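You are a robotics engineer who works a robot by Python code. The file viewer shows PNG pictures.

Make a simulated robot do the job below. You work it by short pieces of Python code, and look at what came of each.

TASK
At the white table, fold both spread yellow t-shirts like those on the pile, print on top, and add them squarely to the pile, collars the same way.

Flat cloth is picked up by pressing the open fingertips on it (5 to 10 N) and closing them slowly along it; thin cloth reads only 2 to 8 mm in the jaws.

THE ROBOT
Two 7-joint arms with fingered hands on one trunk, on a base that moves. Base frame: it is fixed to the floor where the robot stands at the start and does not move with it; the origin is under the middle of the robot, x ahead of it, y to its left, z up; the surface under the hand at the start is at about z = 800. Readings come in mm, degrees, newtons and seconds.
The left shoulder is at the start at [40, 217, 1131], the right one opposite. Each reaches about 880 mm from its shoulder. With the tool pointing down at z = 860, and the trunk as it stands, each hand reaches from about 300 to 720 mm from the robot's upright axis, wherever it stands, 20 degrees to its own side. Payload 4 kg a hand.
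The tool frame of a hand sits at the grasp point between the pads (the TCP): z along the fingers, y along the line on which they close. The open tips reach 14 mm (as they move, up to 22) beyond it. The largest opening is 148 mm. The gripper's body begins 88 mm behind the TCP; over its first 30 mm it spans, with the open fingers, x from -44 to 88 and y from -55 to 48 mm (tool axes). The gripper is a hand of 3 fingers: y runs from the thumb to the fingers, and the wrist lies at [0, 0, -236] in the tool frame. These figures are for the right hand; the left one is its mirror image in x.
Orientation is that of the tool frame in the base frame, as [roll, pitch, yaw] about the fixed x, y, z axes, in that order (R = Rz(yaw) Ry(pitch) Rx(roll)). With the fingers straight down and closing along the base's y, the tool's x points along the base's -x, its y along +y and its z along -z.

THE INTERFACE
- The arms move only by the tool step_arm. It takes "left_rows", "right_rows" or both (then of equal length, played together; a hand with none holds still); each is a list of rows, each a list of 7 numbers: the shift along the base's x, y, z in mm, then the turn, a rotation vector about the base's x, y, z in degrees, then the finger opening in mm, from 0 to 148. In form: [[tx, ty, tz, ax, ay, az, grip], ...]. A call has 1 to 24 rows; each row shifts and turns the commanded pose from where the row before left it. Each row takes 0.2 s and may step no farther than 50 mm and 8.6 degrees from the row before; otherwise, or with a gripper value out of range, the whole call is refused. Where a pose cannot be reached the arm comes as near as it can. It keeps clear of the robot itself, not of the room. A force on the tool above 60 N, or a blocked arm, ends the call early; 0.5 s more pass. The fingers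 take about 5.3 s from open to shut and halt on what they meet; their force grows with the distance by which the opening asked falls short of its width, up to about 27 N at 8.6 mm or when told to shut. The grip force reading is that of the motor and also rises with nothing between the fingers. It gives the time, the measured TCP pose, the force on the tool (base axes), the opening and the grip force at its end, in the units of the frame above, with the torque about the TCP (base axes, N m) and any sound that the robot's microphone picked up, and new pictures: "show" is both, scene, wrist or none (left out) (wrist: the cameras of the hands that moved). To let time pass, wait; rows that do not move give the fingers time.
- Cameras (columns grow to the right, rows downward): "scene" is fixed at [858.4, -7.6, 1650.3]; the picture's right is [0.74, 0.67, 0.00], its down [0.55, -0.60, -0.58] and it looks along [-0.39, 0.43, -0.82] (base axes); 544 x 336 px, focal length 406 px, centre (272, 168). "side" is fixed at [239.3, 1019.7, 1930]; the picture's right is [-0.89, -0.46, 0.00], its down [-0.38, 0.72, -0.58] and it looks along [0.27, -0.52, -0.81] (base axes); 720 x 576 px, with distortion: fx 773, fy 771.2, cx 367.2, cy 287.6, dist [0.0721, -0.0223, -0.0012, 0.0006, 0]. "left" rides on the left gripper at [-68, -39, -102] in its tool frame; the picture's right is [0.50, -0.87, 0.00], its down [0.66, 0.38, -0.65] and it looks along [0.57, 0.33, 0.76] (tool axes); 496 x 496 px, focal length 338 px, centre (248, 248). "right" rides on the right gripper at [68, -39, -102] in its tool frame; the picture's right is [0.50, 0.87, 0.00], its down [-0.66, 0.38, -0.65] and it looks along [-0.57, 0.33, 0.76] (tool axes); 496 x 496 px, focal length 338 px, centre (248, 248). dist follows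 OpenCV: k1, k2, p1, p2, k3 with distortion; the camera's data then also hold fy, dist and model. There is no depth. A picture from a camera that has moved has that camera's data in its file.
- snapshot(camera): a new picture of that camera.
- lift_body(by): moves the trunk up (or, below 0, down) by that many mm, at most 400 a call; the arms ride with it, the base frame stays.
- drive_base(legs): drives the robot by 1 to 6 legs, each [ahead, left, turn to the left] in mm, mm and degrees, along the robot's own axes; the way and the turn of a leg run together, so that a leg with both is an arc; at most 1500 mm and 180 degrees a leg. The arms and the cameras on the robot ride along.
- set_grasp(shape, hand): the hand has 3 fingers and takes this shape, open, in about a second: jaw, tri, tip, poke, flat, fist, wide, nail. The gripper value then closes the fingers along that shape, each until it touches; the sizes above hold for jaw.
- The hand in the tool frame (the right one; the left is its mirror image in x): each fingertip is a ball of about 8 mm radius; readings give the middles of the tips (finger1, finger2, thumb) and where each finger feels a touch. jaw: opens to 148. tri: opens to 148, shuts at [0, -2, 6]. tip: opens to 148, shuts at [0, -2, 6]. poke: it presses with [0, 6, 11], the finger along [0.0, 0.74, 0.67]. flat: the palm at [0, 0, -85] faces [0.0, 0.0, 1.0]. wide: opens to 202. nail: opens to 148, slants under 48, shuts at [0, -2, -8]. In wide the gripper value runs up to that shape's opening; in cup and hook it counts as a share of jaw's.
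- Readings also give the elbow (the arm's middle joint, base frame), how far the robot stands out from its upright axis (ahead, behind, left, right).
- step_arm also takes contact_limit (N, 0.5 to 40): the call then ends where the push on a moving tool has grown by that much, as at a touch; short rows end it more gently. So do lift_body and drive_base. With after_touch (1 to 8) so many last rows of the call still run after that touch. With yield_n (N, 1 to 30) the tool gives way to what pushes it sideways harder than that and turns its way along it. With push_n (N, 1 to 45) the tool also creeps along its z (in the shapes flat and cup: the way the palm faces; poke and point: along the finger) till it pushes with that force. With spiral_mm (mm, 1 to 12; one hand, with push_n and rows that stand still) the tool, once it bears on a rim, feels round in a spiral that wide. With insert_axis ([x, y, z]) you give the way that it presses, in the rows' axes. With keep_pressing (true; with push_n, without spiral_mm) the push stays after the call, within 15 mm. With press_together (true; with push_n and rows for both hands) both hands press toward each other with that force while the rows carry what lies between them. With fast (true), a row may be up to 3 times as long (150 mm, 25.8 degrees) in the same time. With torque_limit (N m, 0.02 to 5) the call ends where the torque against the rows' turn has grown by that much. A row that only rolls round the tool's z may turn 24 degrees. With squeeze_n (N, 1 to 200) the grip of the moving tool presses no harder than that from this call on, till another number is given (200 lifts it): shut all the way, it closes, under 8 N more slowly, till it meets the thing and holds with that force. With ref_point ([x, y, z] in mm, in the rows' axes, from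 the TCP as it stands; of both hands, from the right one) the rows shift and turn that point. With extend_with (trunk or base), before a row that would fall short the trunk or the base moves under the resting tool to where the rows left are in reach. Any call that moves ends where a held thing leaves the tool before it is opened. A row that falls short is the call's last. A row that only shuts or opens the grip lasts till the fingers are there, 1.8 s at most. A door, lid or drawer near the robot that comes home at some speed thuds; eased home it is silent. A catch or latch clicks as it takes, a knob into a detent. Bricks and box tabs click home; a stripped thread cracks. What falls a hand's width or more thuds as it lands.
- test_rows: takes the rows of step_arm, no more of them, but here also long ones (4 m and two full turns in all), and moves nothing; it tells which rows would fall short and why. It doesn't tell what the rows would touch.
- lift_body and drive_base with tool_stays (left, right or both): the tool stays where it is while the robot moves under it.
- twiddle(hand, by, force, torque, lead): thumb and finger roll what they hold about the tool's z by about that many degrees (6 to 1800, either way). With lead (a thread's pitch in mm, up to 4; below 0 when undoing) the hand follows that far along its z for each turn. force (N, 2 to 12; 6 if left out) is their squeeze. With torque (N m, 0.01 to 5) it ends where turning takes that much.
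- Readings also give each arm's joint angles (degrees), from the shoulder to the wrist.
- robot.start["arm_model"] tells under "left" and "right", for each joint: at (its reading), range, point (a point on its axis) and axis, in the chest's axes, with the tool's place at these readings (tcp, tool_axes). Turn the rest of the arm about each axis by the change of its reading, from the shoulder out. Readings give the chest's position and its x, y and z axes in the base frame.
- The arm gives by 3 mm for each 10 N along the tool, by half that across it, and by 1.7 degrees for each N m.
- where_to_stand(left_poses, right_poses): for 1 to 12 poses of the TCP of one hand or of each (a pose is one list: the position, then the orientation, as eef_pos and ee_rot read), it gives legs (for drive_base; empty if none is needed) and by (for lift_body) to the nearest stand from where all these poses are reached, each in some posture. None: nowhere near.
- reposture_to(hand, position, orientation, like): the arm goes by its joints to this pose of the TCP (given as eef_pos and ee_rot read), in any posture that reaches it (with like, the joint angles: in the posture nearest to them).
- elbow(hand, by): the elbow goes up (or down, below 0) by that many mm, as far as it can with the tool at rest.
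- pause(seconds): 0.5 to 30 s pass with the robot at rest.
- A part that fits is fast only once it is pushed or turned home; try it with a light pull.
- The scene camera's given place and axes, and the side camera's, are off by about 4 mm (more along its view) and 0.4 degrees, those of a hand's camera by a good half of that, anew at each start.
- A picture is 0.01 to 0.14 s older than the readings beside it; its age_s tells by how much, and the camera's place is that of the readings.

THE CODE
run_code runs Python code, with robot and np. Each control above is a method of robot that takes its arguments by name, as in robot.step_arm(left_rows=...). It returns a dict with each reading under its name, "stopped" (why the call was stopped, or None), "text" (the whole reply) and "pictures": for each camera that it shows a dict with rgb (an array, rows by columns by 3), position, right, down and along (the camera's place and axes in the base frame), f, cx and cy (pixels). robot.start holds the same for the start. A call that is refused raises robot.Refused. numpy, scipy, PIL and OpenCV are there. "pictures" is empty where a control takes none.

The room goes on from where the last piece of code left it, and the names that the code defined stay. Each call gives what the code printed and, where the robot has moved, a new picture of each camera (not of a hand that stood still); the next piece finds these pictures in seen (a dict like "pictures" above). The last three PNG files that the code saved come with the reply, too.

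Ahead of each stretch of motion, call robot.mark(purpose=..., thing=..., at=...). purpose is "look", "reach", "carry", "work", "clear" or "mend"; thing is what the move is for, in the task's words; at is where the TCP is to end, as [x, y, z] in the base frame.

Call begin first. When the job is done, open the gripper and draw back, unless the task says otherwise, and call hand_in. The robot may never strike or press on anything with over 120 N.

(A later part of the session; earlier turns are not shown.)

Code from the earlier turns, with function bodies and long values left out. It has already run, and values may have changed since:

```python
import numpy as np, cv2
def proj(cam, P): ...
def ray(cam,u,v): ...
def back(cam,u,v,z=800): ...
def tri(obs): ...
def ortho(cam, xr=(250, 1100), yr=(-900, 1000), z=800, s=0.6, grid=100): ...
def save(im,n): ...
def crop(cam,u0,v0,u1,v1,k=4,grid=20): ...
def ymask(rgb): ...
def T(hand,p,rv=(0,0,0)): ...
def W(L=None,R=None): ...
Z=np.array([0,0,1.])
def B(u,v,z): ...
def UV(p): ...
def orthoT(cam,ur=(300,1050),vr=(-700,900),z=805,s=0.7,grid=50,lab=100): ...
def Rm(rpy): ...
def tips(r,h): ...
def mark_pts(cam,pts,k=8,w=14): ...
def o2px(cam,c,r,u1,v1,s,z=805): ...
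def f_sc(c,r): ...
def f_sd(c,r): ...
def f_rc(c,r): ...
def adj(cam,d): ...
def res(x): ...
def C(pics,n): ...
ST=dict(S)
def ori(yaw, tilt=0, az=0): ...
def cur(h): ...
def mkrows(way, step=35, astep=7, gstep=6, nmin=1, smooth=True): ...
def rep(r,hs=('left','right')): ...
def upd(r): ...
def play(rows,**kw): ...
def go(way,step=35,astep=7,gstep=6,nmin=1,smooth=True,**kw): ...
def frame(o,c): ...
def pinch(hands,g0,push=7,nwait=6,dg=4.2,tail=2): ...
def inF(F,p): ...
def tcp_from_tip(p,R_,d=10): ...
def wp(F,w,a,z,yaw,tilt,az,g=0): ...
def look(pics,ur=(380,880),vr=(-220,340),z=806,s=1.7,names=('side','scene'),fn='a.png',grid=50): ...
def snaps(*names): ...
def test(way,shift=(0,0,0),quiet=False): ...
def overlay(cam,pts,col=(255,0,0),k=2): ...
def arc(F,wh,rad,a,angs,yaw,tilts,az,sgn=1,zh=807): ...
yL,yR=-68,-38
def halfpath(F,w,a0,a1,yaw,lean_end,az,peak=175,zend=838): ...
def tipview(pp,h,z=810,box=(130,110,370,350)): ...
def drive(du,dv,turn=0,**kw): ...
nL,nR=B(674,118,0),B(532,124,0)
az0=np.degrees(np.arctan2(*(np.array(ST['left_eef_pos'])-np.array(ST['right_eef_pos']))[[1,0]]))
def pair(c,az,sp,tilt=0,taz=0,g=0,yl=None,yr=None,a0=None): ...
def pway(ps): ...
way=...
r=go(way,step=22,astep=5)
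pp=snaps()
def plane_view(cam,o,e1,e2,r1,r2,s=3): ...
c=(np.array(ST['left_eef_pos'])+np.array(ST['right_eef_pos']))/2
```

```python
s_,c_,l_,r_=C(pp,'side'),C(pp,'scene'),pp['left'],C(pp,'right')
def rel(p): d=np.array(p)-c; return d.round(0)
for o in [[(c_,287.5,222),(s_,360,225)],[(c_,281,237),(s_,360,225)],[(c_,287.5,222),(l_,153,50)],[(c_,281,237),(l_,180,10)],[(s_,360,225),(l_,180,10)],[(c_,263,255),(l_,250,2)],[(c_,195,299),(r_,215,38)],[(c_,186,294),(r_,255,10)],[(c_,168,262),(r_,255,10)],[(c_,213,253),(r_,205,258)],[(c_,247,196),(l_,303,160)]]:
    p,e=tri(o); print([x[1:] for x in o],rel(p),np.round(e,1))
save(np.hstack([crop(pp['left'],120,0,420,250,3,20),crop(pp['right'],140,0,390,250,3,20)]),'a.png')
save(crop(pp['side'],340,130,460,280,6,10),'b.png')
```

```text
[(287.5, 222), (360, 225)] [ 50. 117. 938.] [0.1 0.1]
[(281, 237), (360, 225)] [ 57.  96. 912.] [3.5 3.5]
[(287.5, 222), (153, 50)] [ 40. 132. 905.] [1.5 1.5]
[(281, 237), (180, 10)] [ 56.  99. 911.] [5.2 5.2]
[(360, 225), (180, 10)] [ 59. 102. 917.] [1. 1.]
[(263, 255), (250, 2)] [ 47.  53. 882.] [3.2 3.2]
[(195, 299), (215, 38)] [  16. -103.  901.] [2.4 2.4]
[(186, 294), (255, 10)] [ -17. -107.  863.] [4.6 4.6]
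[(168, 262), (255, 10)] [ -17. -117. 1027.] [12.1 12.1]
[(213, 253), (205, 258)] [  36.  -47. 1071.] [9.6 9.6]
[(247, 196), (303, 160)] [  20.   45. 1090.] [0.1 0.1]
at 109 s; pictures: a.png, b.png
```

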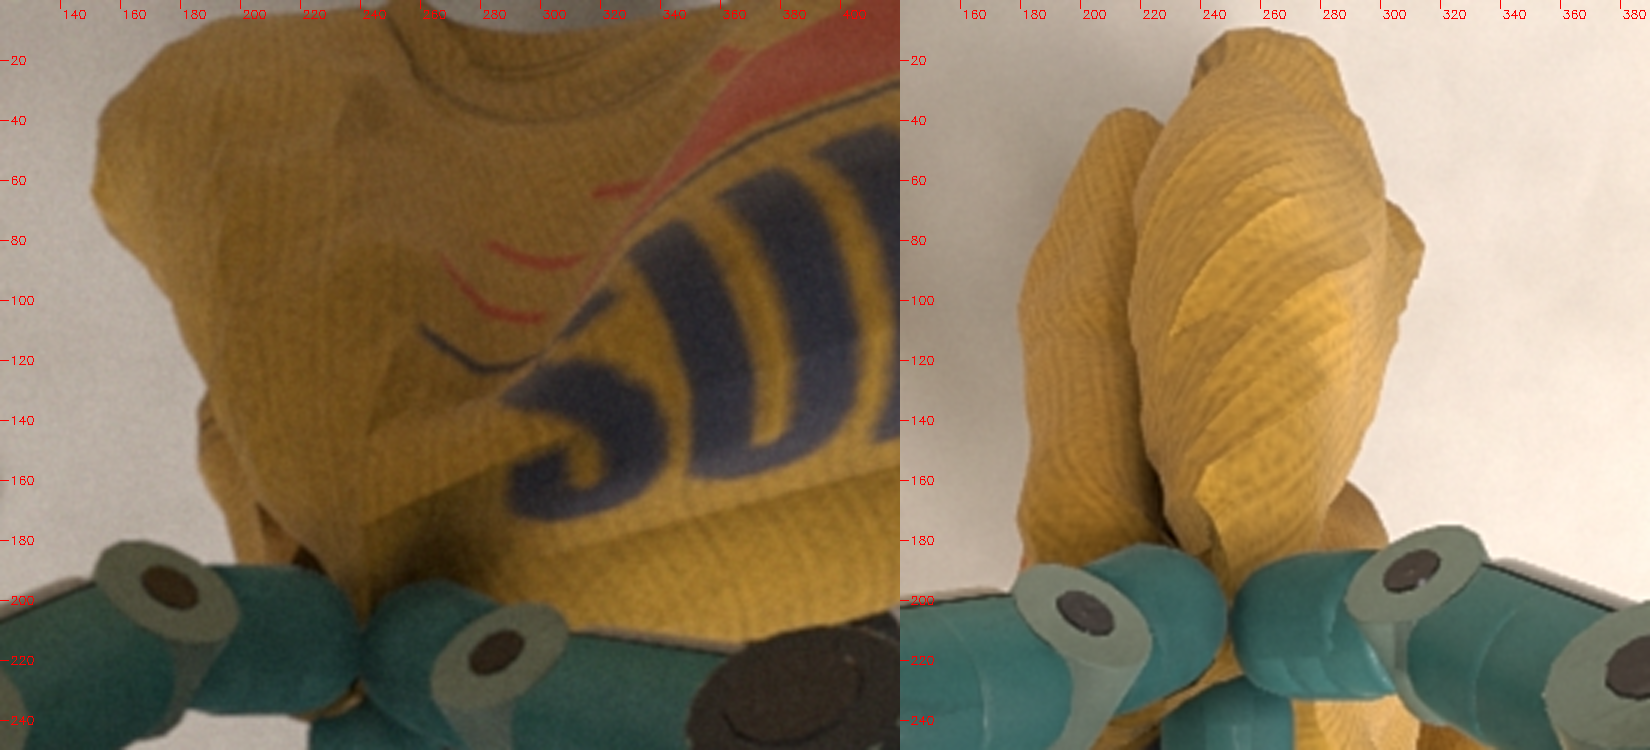

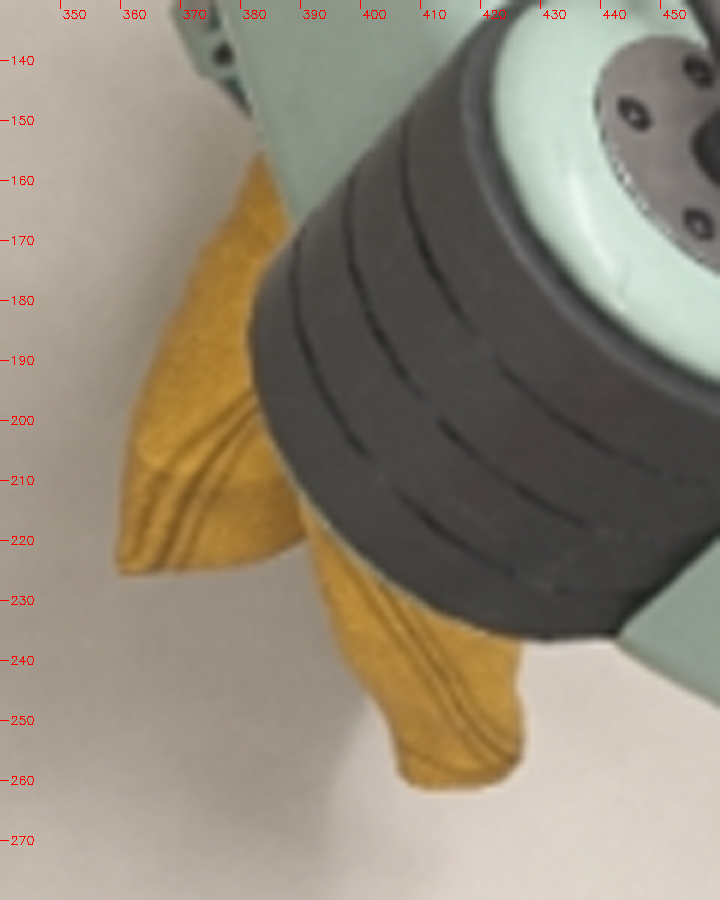

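```python
robot.mark(purpose='mend',thing='folded yellow t-shirt: lay it back down, its flaps have opened',at=B(590,10,840).tolist())
r=drive(-110,-66,9.1)
c=(np.array(ST['left_eef_pos'])+np.array(ST['right_eef_pos']))/2; print(UV(c))
v0=80
azT=9.2
way=pway([pair(B(420,v0,1070),99.2,139),pair(B(352,v0,1030),99.2,139),pair(B(350,v0,1000),99.2,139),
          pair(B(400,v0,975),99.2,139,5,azT),pair(B(470,v0,935),99.2,139,10,azT),pair(B(540,v0,880),99.2,139,15,azT),pair(B(580,v0,835),99.2,139,18,azT)])
test(way)
```

```text
t 111.0 stopped None base [-0.1, 76.3, 8.9]
  left uvz [ 500.9  149.7 1096.5] rot [179.8, 0.0, -155.4] F [0.6, -0.7, -0.3] w 16.7 gf 27.0 elb [284.0, 439.0, 1321.0] q [123.5, 20.3, -104.0, 88.5, -94.4, 109.4, -45.5]
  right uvz [ 501.1   11.5 1094.8] rot [179.9, -0.5, -125.2] F [0.0, 1.7, -0.5] w 15.3 gf 26.6 elb [420.0, -167.0, 1251.0] q [108.7, 18.4, -80.8, 86.8, 157.3, -134.2, -13.6]
base uv [12. 75.  0.]
[ 500.98720775   80.63888748 1095.65      ]
every row is in reach
at 111 s; pictures: scene, right, left, side
```

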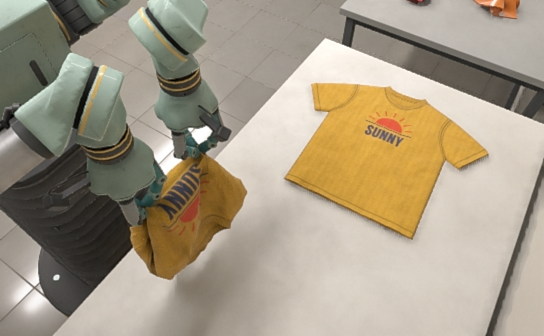

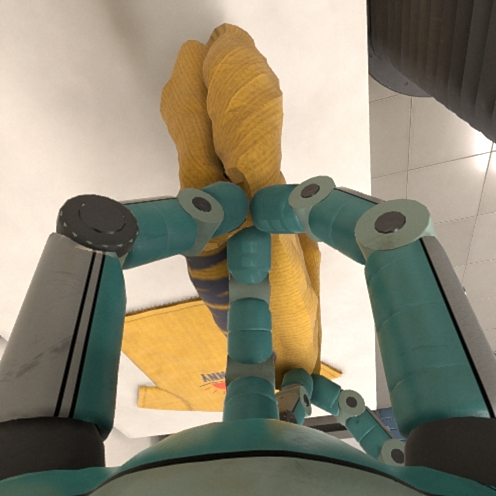

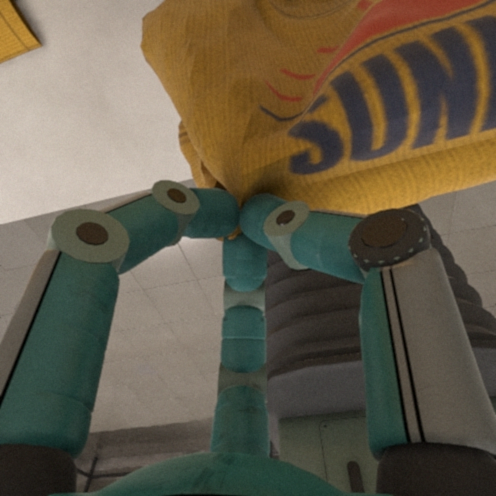

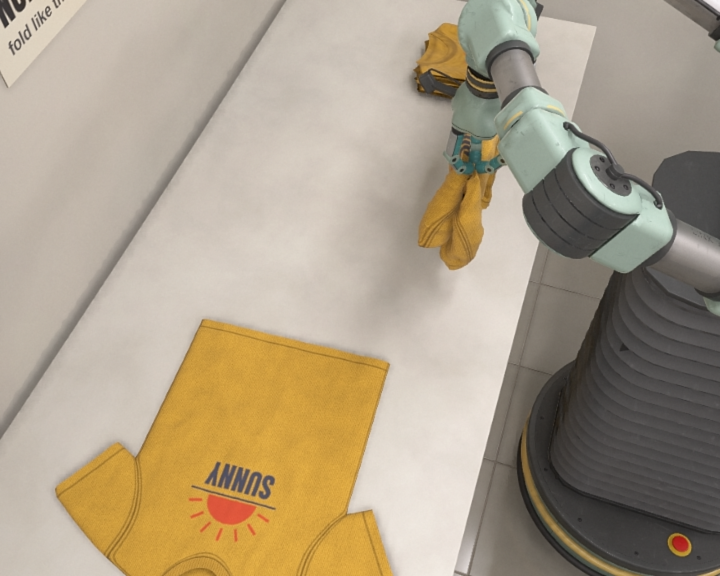

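```python
pp=snaps()
save(np.hstack([crop(pp['side'],400,140,520,280,6,10),crop(pp['scene'],120,145,260,285,6,10)]),'a.png')
s_,c_,l_,r_=C(pp,'side'),C(pp,'scene'),pp['left'],C(pp,'right')
for o in [[(c_,247,192),(s_,419,243)],[(c_,247,192),(l_,142,20)],[(c_,243,205),(s_,419,243)],[(c_,168,279),(r_,192,41)],[(c_,152,272),(r_,226,23)]]:
    p,e=tri(o); print([x[1:] for x in o],UV(p).round(0),np.round(e,1))
print([UV(back(s_,456,268,z)).round(0) for z in (820,840,860,880)])
```

```text
[(247, 192), (419, 243)] [565. 198. 944.] [0.3 0.3]
[(247, 192), (142, 20)] [563. 203. 937.] [2.1 2.1]
[(243, 205), (419, 243)] [568. 179. 921.] [0.7 0.7]
[(168, 279), (192, 41)] [535. -25. 902.] [3.5 3.5]
[(152, 272), (226, 23)] [505. -32. 914.] [2.5 2.5]
[array([507., 135., 820.]), array([505., 150., 840.]), array([503., 165., 860.]), array([501., 180., 880.])]
at 115 s; pictures: a.png
```

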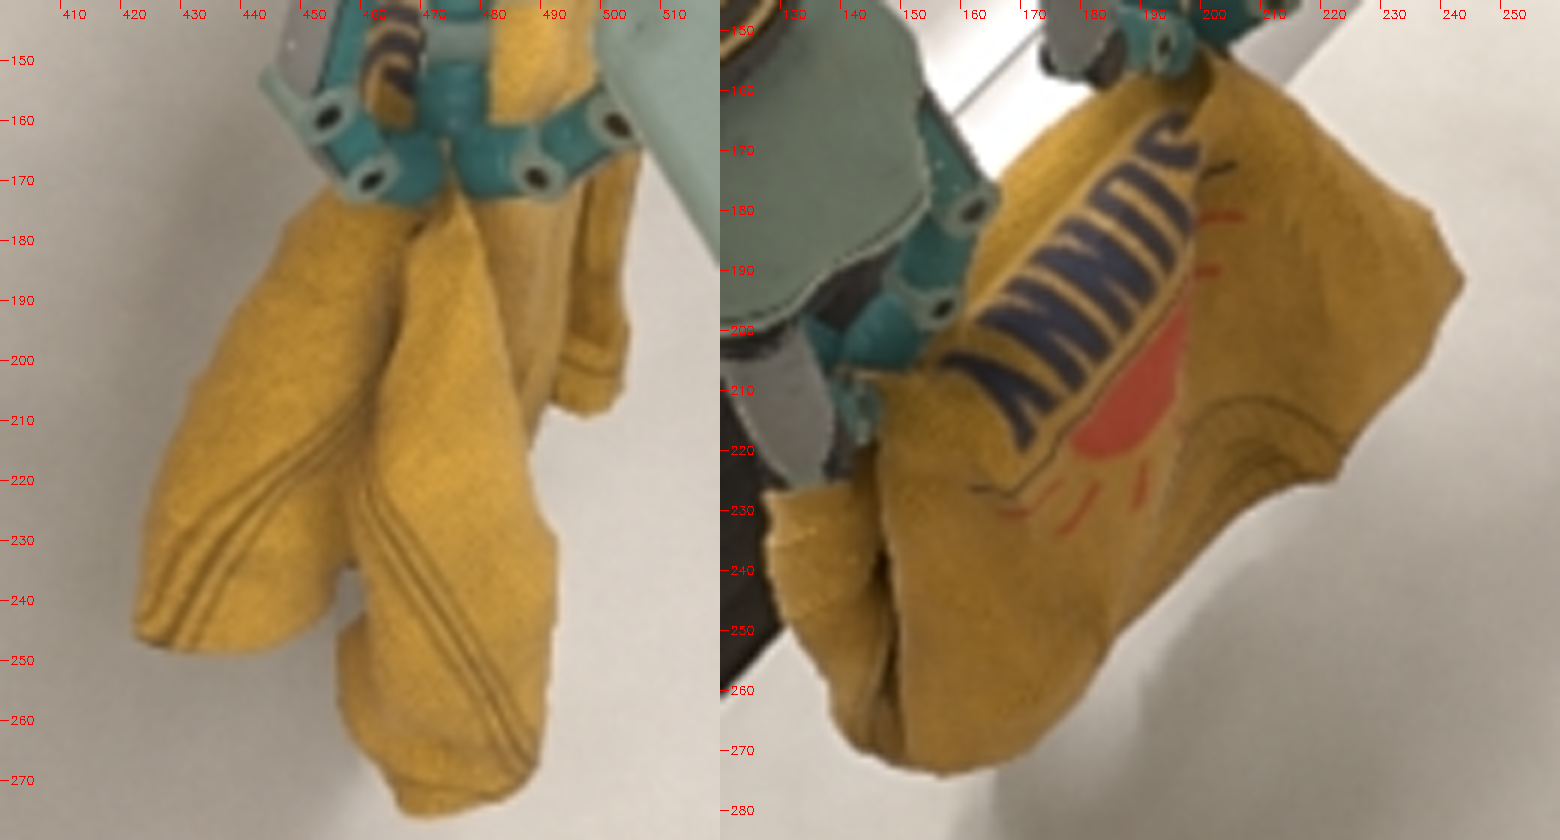

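```python
way=pway([pair(B(420,v0,1068),99.2,139),pair(B(356,v0,1030),99.2,139),pair(B(356,v0,1003),99.2,139),
          pair(B(405,v0,978),99.2,139,5,azT),pair(B(480,v0,938),99.2,139,10,azT),pair(B(555,v0,882),99.2,139,15,azT),pair(B(590,v0,840),99.2,139,18,azT)])
assert test(way)
r=go(way,step=18,astep=4)
pp=snaps(); look(pp,(320,720),(-120,280),z=815,s=2,fn='c.png')
```

```text
every row is in reach
t 122.6 stopped None base [-0.1, 76.3, 8.8]
  left uvz [592.9 148.4 849.6] rot [175.1, -17.2, -155.7] F [0.8, -1.6, 0.7] w 16.7 gf 26.5 elb [369.0, 340.0, 1137.0] q [93.0, 2.4, -116.9, 40.2, -93.1, 109.8, -78.0]
  right uvz [592.3  10.  849.6] rot [166.9, -12.8, -124.7] F [-0.1, 2.3, -0.4] w 15.3 gf 26.7 elb [429.0, -56.0, 1082.0] q [81.1, 1.4, -76.5, 37.2, 133.9, -133.4, -49.3]
at 123 s; pictures: scene, right, left, side, c.png
```

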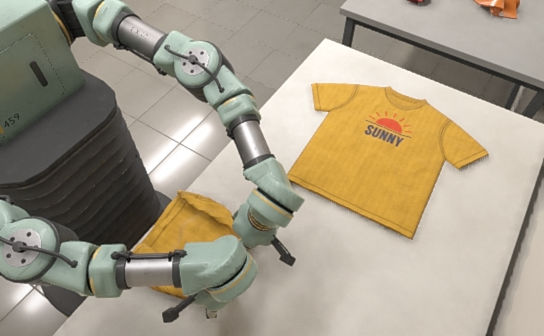

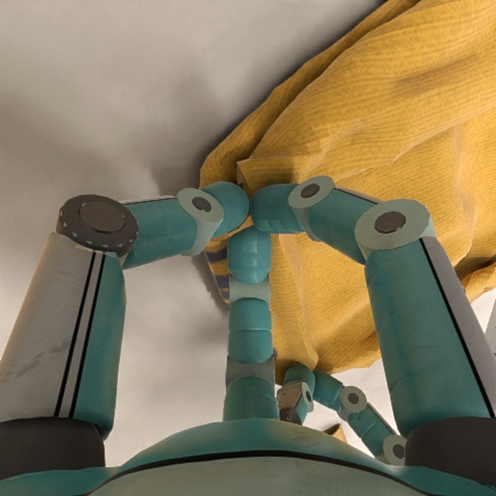

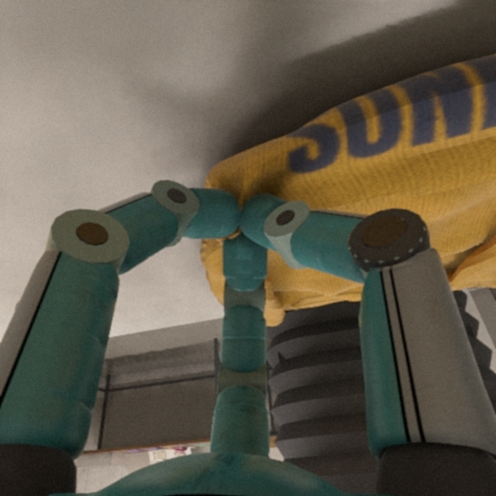

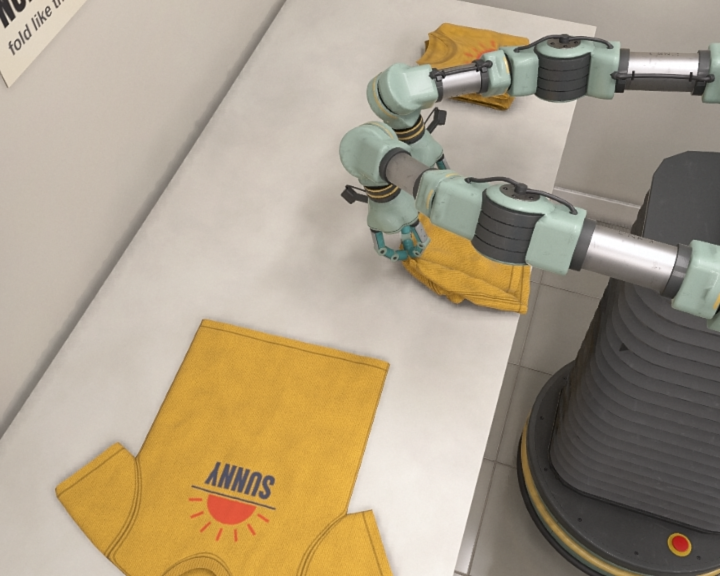

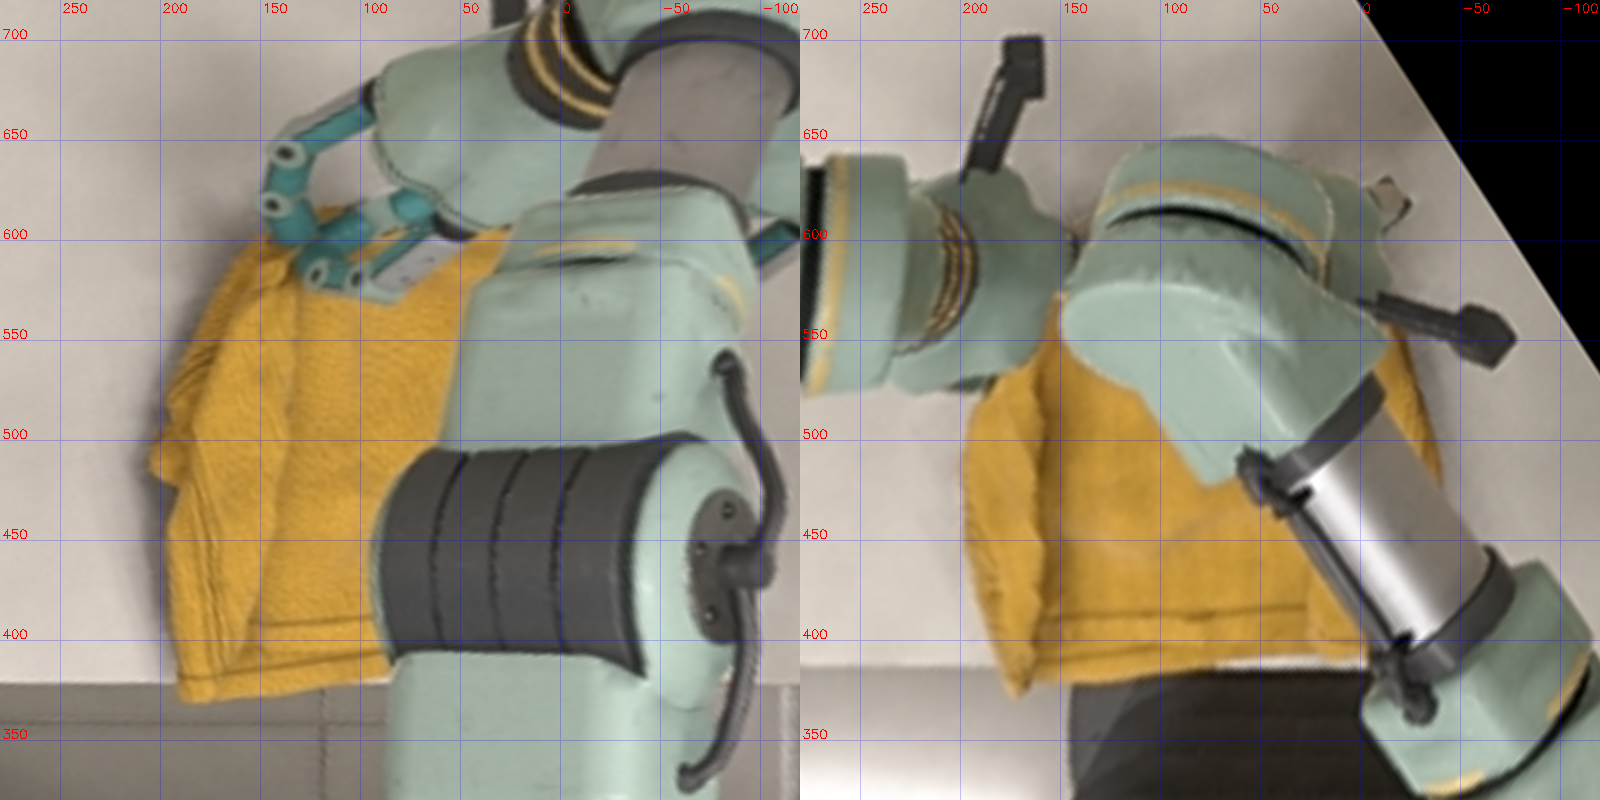

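```python
way=pway([pair(B(606,v0,830),99.2,139,12,azT),pair(B(618,v0,822),99.2,139,7,azT)])
way2=pway([pair(B(619,v0,824),99.2,139,6,azT,20),pair(B(615,v0,850),99.2,142,3,azT,28),pair(B(560,v0,900),99.2,160,0,azT,28)])
assert test({h:way[h]+way2[h] for h in way})
r=go(way,step=10)
r=go(way2,step=18,gstep=5)
pp=snaps(); look(pp,(320,720),(-120,280),z=815,s=2,fn='c.png')
```

```text
every row is in reach
t 125.7 stopped None base [-0.1, 76.3, 8.8]
  left uvz [618.4 150.  832.2] rot [178.4, -7.0, -156.0] F [0.6, -1.3, 0.7] w 16.7 gf 27.4 elb [364.0, 367.0, 1137.0] q [92.8, 6.8, -113.5, 50.3, -96.5, 95.0, -64.5]
  right uvz [619.1  10.6 832.1] rot [175.0, -4.9, -126.1] F [-0.7, 1.3, 0.2] w 15.3 gf 26.3 elb [431.0, -82.0, 1068.0] q [78.8, 5.4, -75.4, 48.1, 118.2, -120.2, -52.3]
t 129.0 stopped None base [-0.1, 76.3, 8.8]
  left uvz [560.3 159.9 909.7] rot [-179.9, 0.1, -156.1] F [0.9, 0.2, -0.6] w 28.2 gf 0.1 elb [331.0, 443.0, 1209.0] q [104.4, 19.5, -110.7, 85.0, -101.6, 90.1, -40.6]
  right uvz [ 5.604e+02 -1.000e-01  9.101e+02] rot [-179.6, 0.1, -125.9] F [0.7, -0.2, 0.0] w 27.5 gf 0.1 elb [439.0, -166.0, 1107.0] q [85.0, 18.7, -78.4, 83.9, 126.4, -123.3, -28.0]
at 129 s; pictures: scene, right, left, side, c.png
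```

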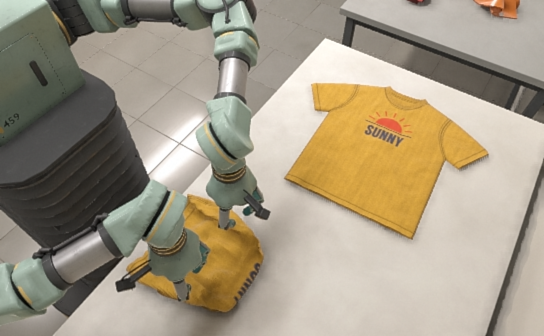

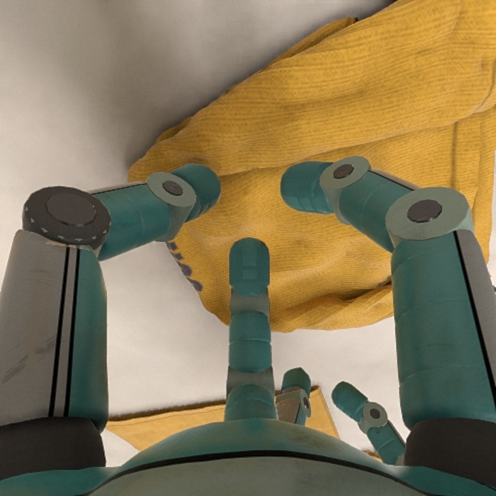

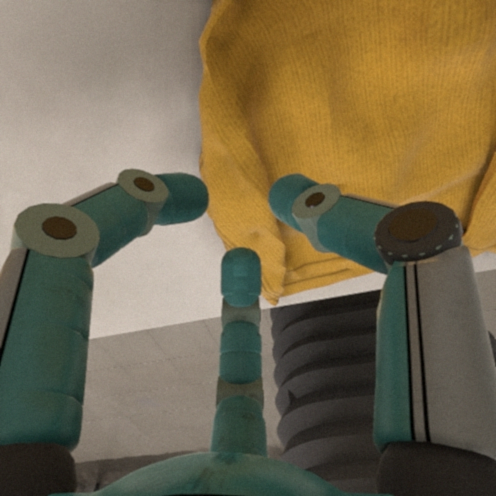

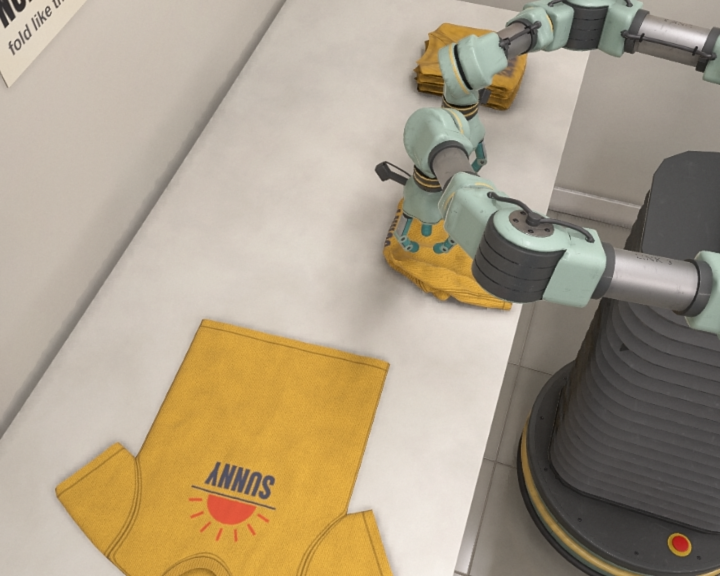

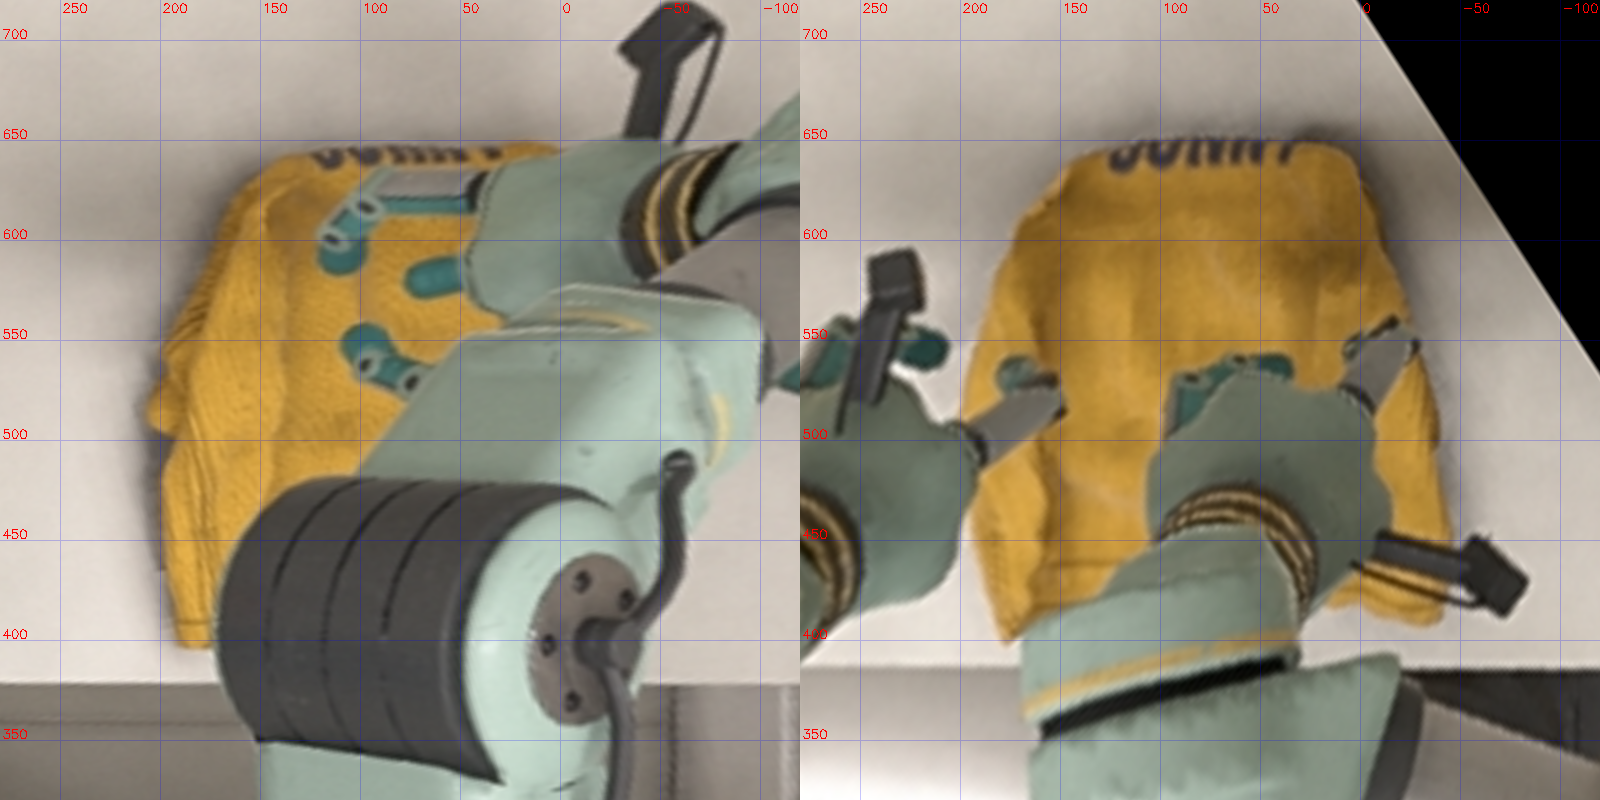

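```python
yL,yR=-21,99
hL,hR=B(418,170,0),B(432,-8,0)
way={'left':[(hL+875*Z,ori(yL),28)],'right':[(hR+875*Z,ori(yR),28)]}
assert test(way)
robot.mark(purpose='mend',thing='yellow t-shirt: take both hem corners to spread it anew',at=(hR+818*Z).tolist())
r=go(way,step=22,astep=6)
pp=snaps()
save(np.hstack([tipview(pp,'left',815,(90,40,420,370)),tipview(pp,'right',815,(90,40,420,370))]),'a.png')
save(np.hstack([orthoT(C(pp,'left'),(360,520),(90,250),815,4,10,50),orthoT(C(pp,'right'),(360,520),(-90,70),815,4,10,50)]),'b.png')
look(pp,(320,720),(-120,280),z=815,s=2,fn='c.png')
```

```text
every row is in reach
t 131.2 stopped None base [-0.1, 76.3, 8.8]
  left uvz [417.4 170.2 876.3] rot [180.0, 0.0, 159.1] F [0.3, 0.2, -0.6] w 28.2 gf 0.0 elb [307.0, 486.0, 1211.0] q [105.4, 27.1, -113.4, 120.4, -109.7, 82.0, -53.7]
  right uvz [432.   -7.8 874.8] rot [-179.9, 0.1, -81.1] F [1.1, -0.1, -0.7] w 27.5 gf 0.0 elb [424.0, -214.0, 1059.0] q [76.4, 26.2, -76.3, 115.9, 127.1, -127.4, -46.9]
at 131 s; pictures: scene, right, left, side, a.png, b.png, c.png
```

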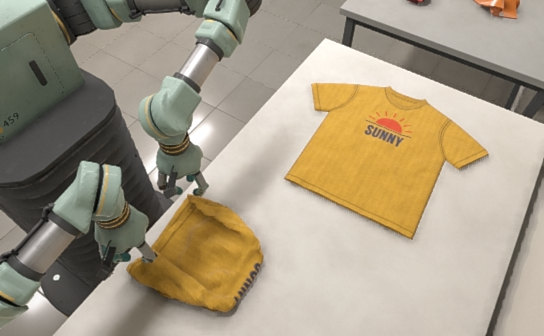

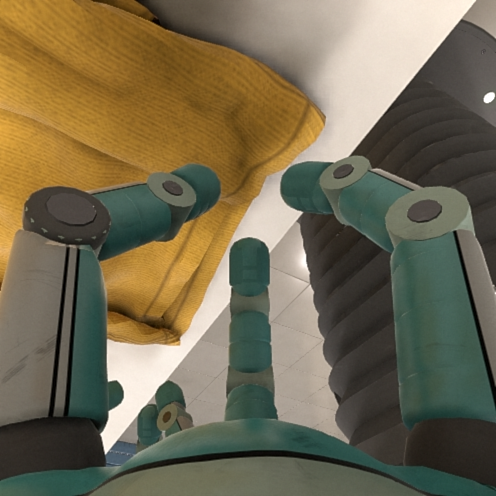

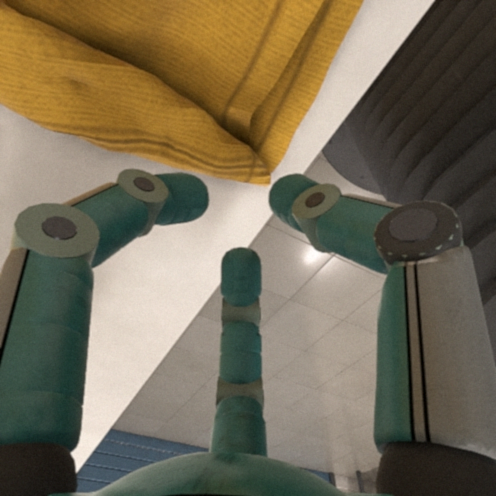

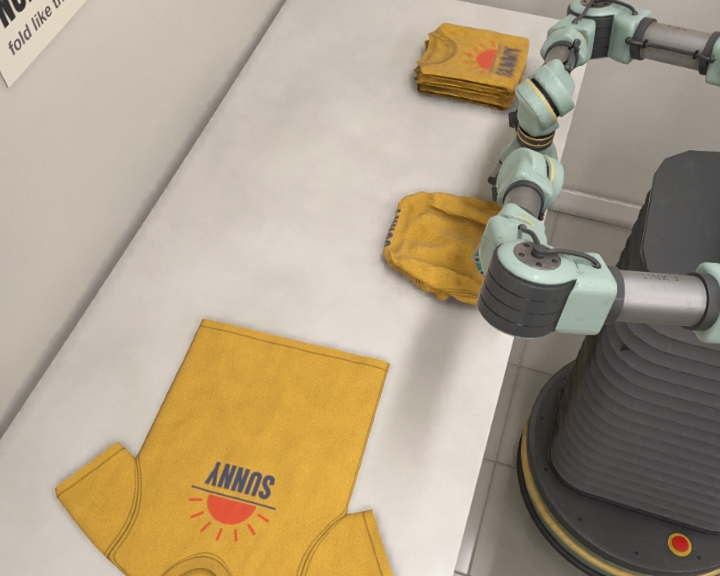

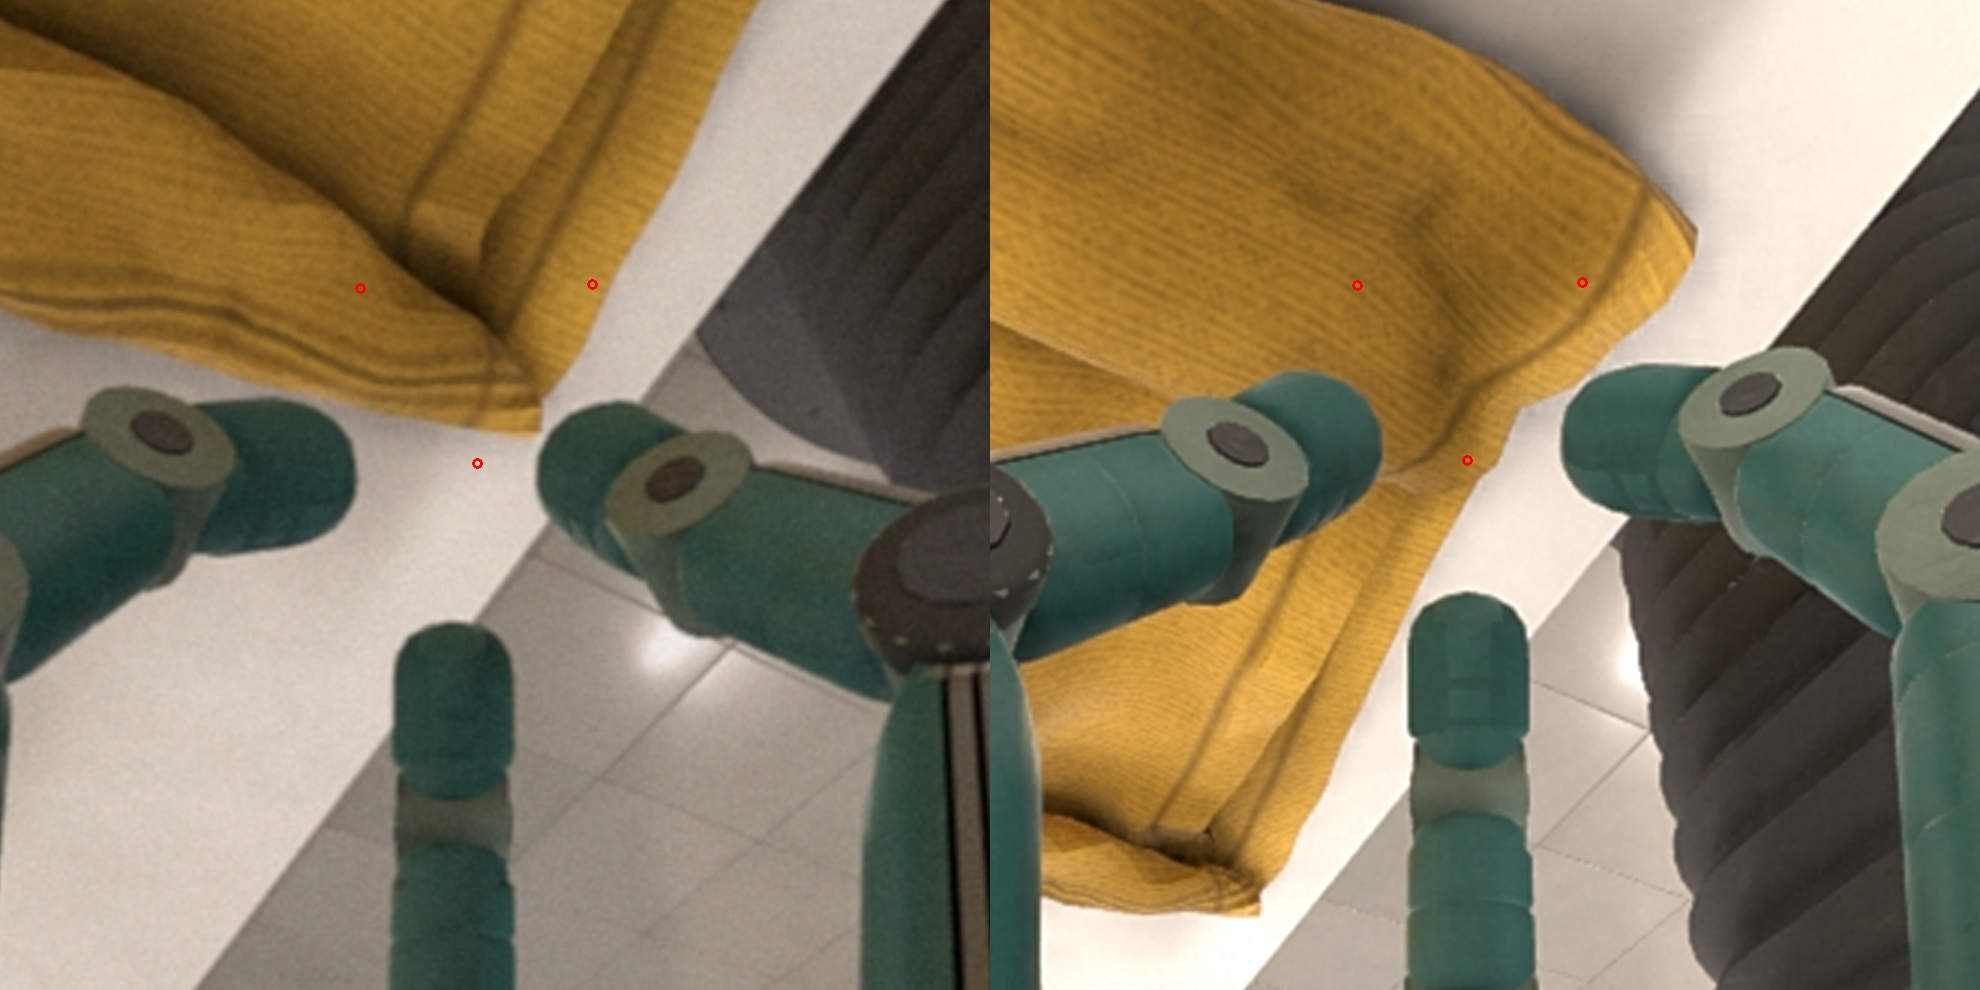

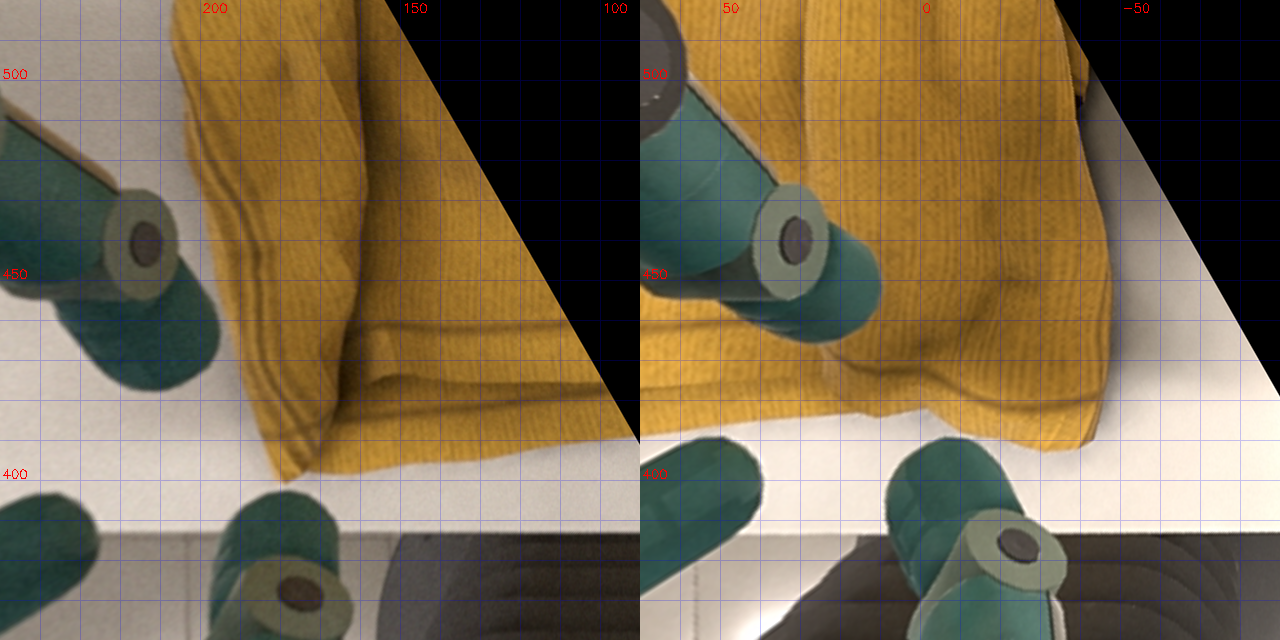

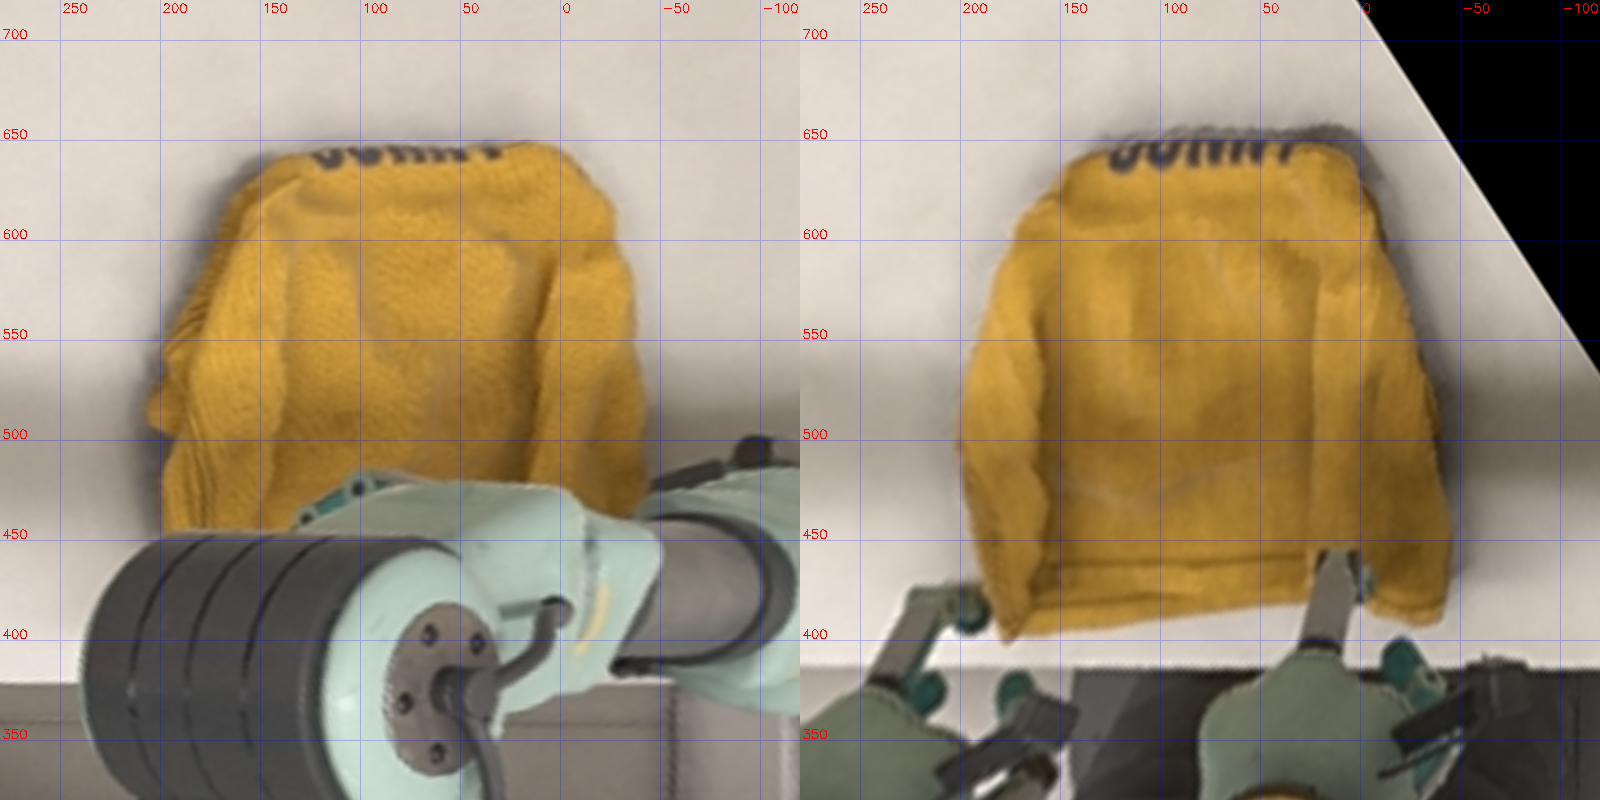

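```python
hL,hR=B(424,181,0),B(427,-28,0)
r=go({'left':[(hL+850*Z,ori(yL),27),(hL+826*Z,ori(yL),27)],'right':[(hR+850*Z,ori(yR),28),(hR+826*Z,ori(yR),28)]},step=14)
r=pinch(['left','right'],27.5,push=7,nwait=6,dg=4.58)
if min(r['left_width'],r['right_width'])>11.5:
    r=go({'left':[(B(425,182,835),ori(yL),0),(B(445,195,910),ori(yL+10),0)],'right':[(B(428,-29,835),ori(yR),0),(B(447,-40,910),ori(yR-10),0)]},step=14)
```

```text
t 132.9 stopped None base [-0.1, 76.3, 8.8]
  left uvz [424.2 180.4 825.4] rot [180.0, 0.0, 159.2] F [0.3, 0.1, 0.2] w 27.5 gf 0.1 elb [312.0, 490.0, 1177.0] q [99.8, 27.5, -116.8, 118.2, -115.2, 78.4, -52.9]
  right uvz [426.5 -28.  826. ] rot [179.6, -0.1, -81.2] F [0.9, 0.8, 0.2] w 27.5 gf 0.0 elb [408.0, -235.0, 1019.0] q [68.8, 29.1, -76.0, 116.7, 119.6, -126.3, -51.1]
t 137.1 stopped None base [-0.1, 76.3, 8.8]
  left uvz [424.  179.7 812.8] rot [-179.9, 0.1, 159.1] F [0.6, -0.3, 6.5] w 15.6 gf 27.0 elb [314.0, 489.0, 1167.0] q [98.2, 27.3, -117.4, 117.6, -116.7, 77.4, -52.2]
  right uvz [427.1 -27.7 812.8] rot [179.8, 0.0, -81.2] F [0.9, -0.1, 5.9] w 15.6 gf 27.4 elb [404.0, -235.0, 1008.0] q [66.7, 29.0, -75.8, 116.0, 116.9, -125.7, -52.5]
t 139.3 stopped None base [-0.1, 76.3, 8.8]
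  left uvz [444.9 195.8 907.2] rot [-179.8, -0.1, 168.8] F [0.1, 0.5, -0.5] w 15.5 gf 27.1 elb [289.0, 506.0, 1225.0] q [108.7, 31.1, -112.2, 115.9, -105.5, 85.7, -55.0]
  right uvz [446.8 -40.5 906.6] rot [180.0, -0.1, -90.8] F [0.5, 0.4, -1.1] w 15.6 gf 27.6 elb [422.0, -243.0, 1095.0] q [82.5, 31.0, -77.4, 114.9, 131.7, -125.4, -43.0]
at 139 s; pictures: scene, right, left, side
```

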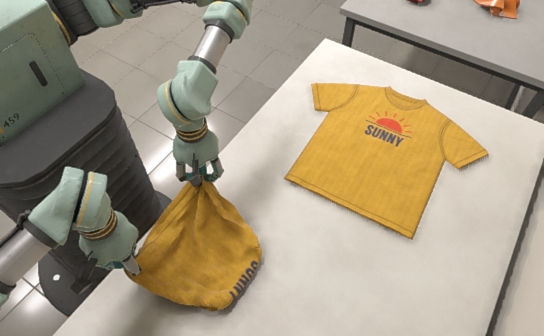

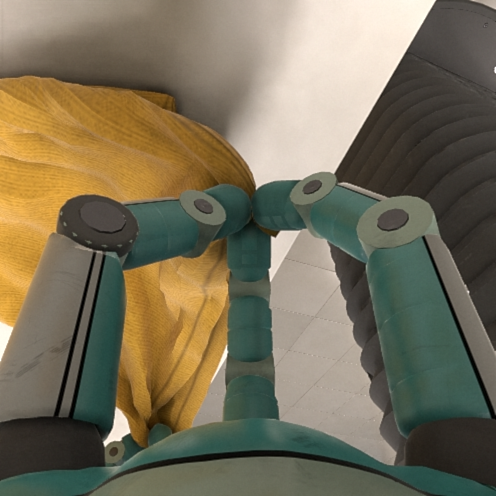

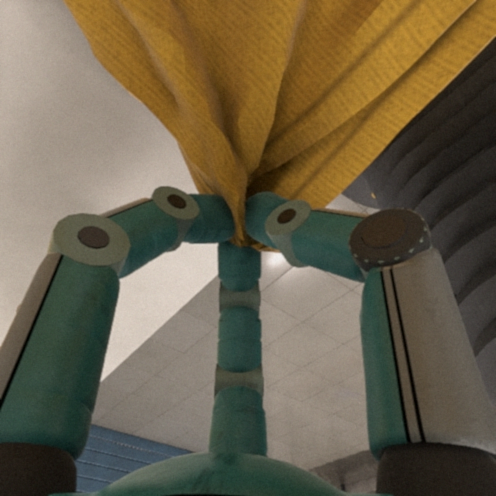

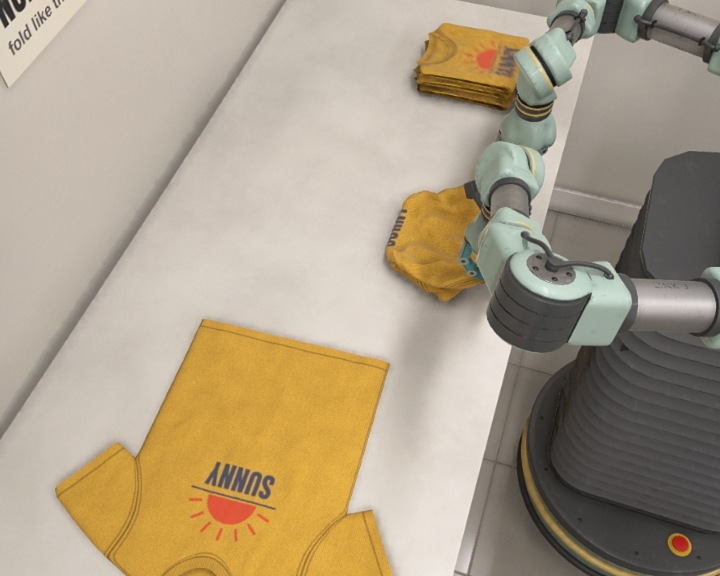

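```python
v0=78
def sym(u,z,sp,dy,tilt=0,taz=9.2,g=0,v=None,yl=None,yr=None):
    v=v0 if v is None else v; out=[]
    for s_,y in ((1,yL if yl is None else yl),(-1,yR if yr is None else yr)):
        R_=ori(y+s_*dy,tilt,taz); out.append((tcp_from_tip(B(u,v+s_*sp/2,z),R_),R_,g))
    return out
way=pway([sym(500,980,250,28),sym(560,1060,262,45)])
assert test(way)
r=go(way,step=20)
pp=snaps()
```

```text
every row is in reach
t 142.2 stopped None base [-0.1, 76.3, 8.8]
  left uvz [ 559.8  209.2 1069.9] rot [179.7, 0.1, -156.1] F [0.7, -0.5, -0.2] w 15.3 gf 27.0 elb [285.0, 456.0, 1304.0] q [121.5, 22.8, -111.9, 79.0, -94.5, 106.7, -59.1]
  right uvz [ 559.8  -53.2 1070.2] rot [179.8, -0.1, -125.8] F [-0.2, 0.5, -1.0] w 15.5 gf 27.4 elb [420.0, -197.0, 1235.0] q [106.8, 23.4, -85.3, 78.1, 150.7, -131.0, -30.4]
at 142 s; pictures: scene, right, left, side
```

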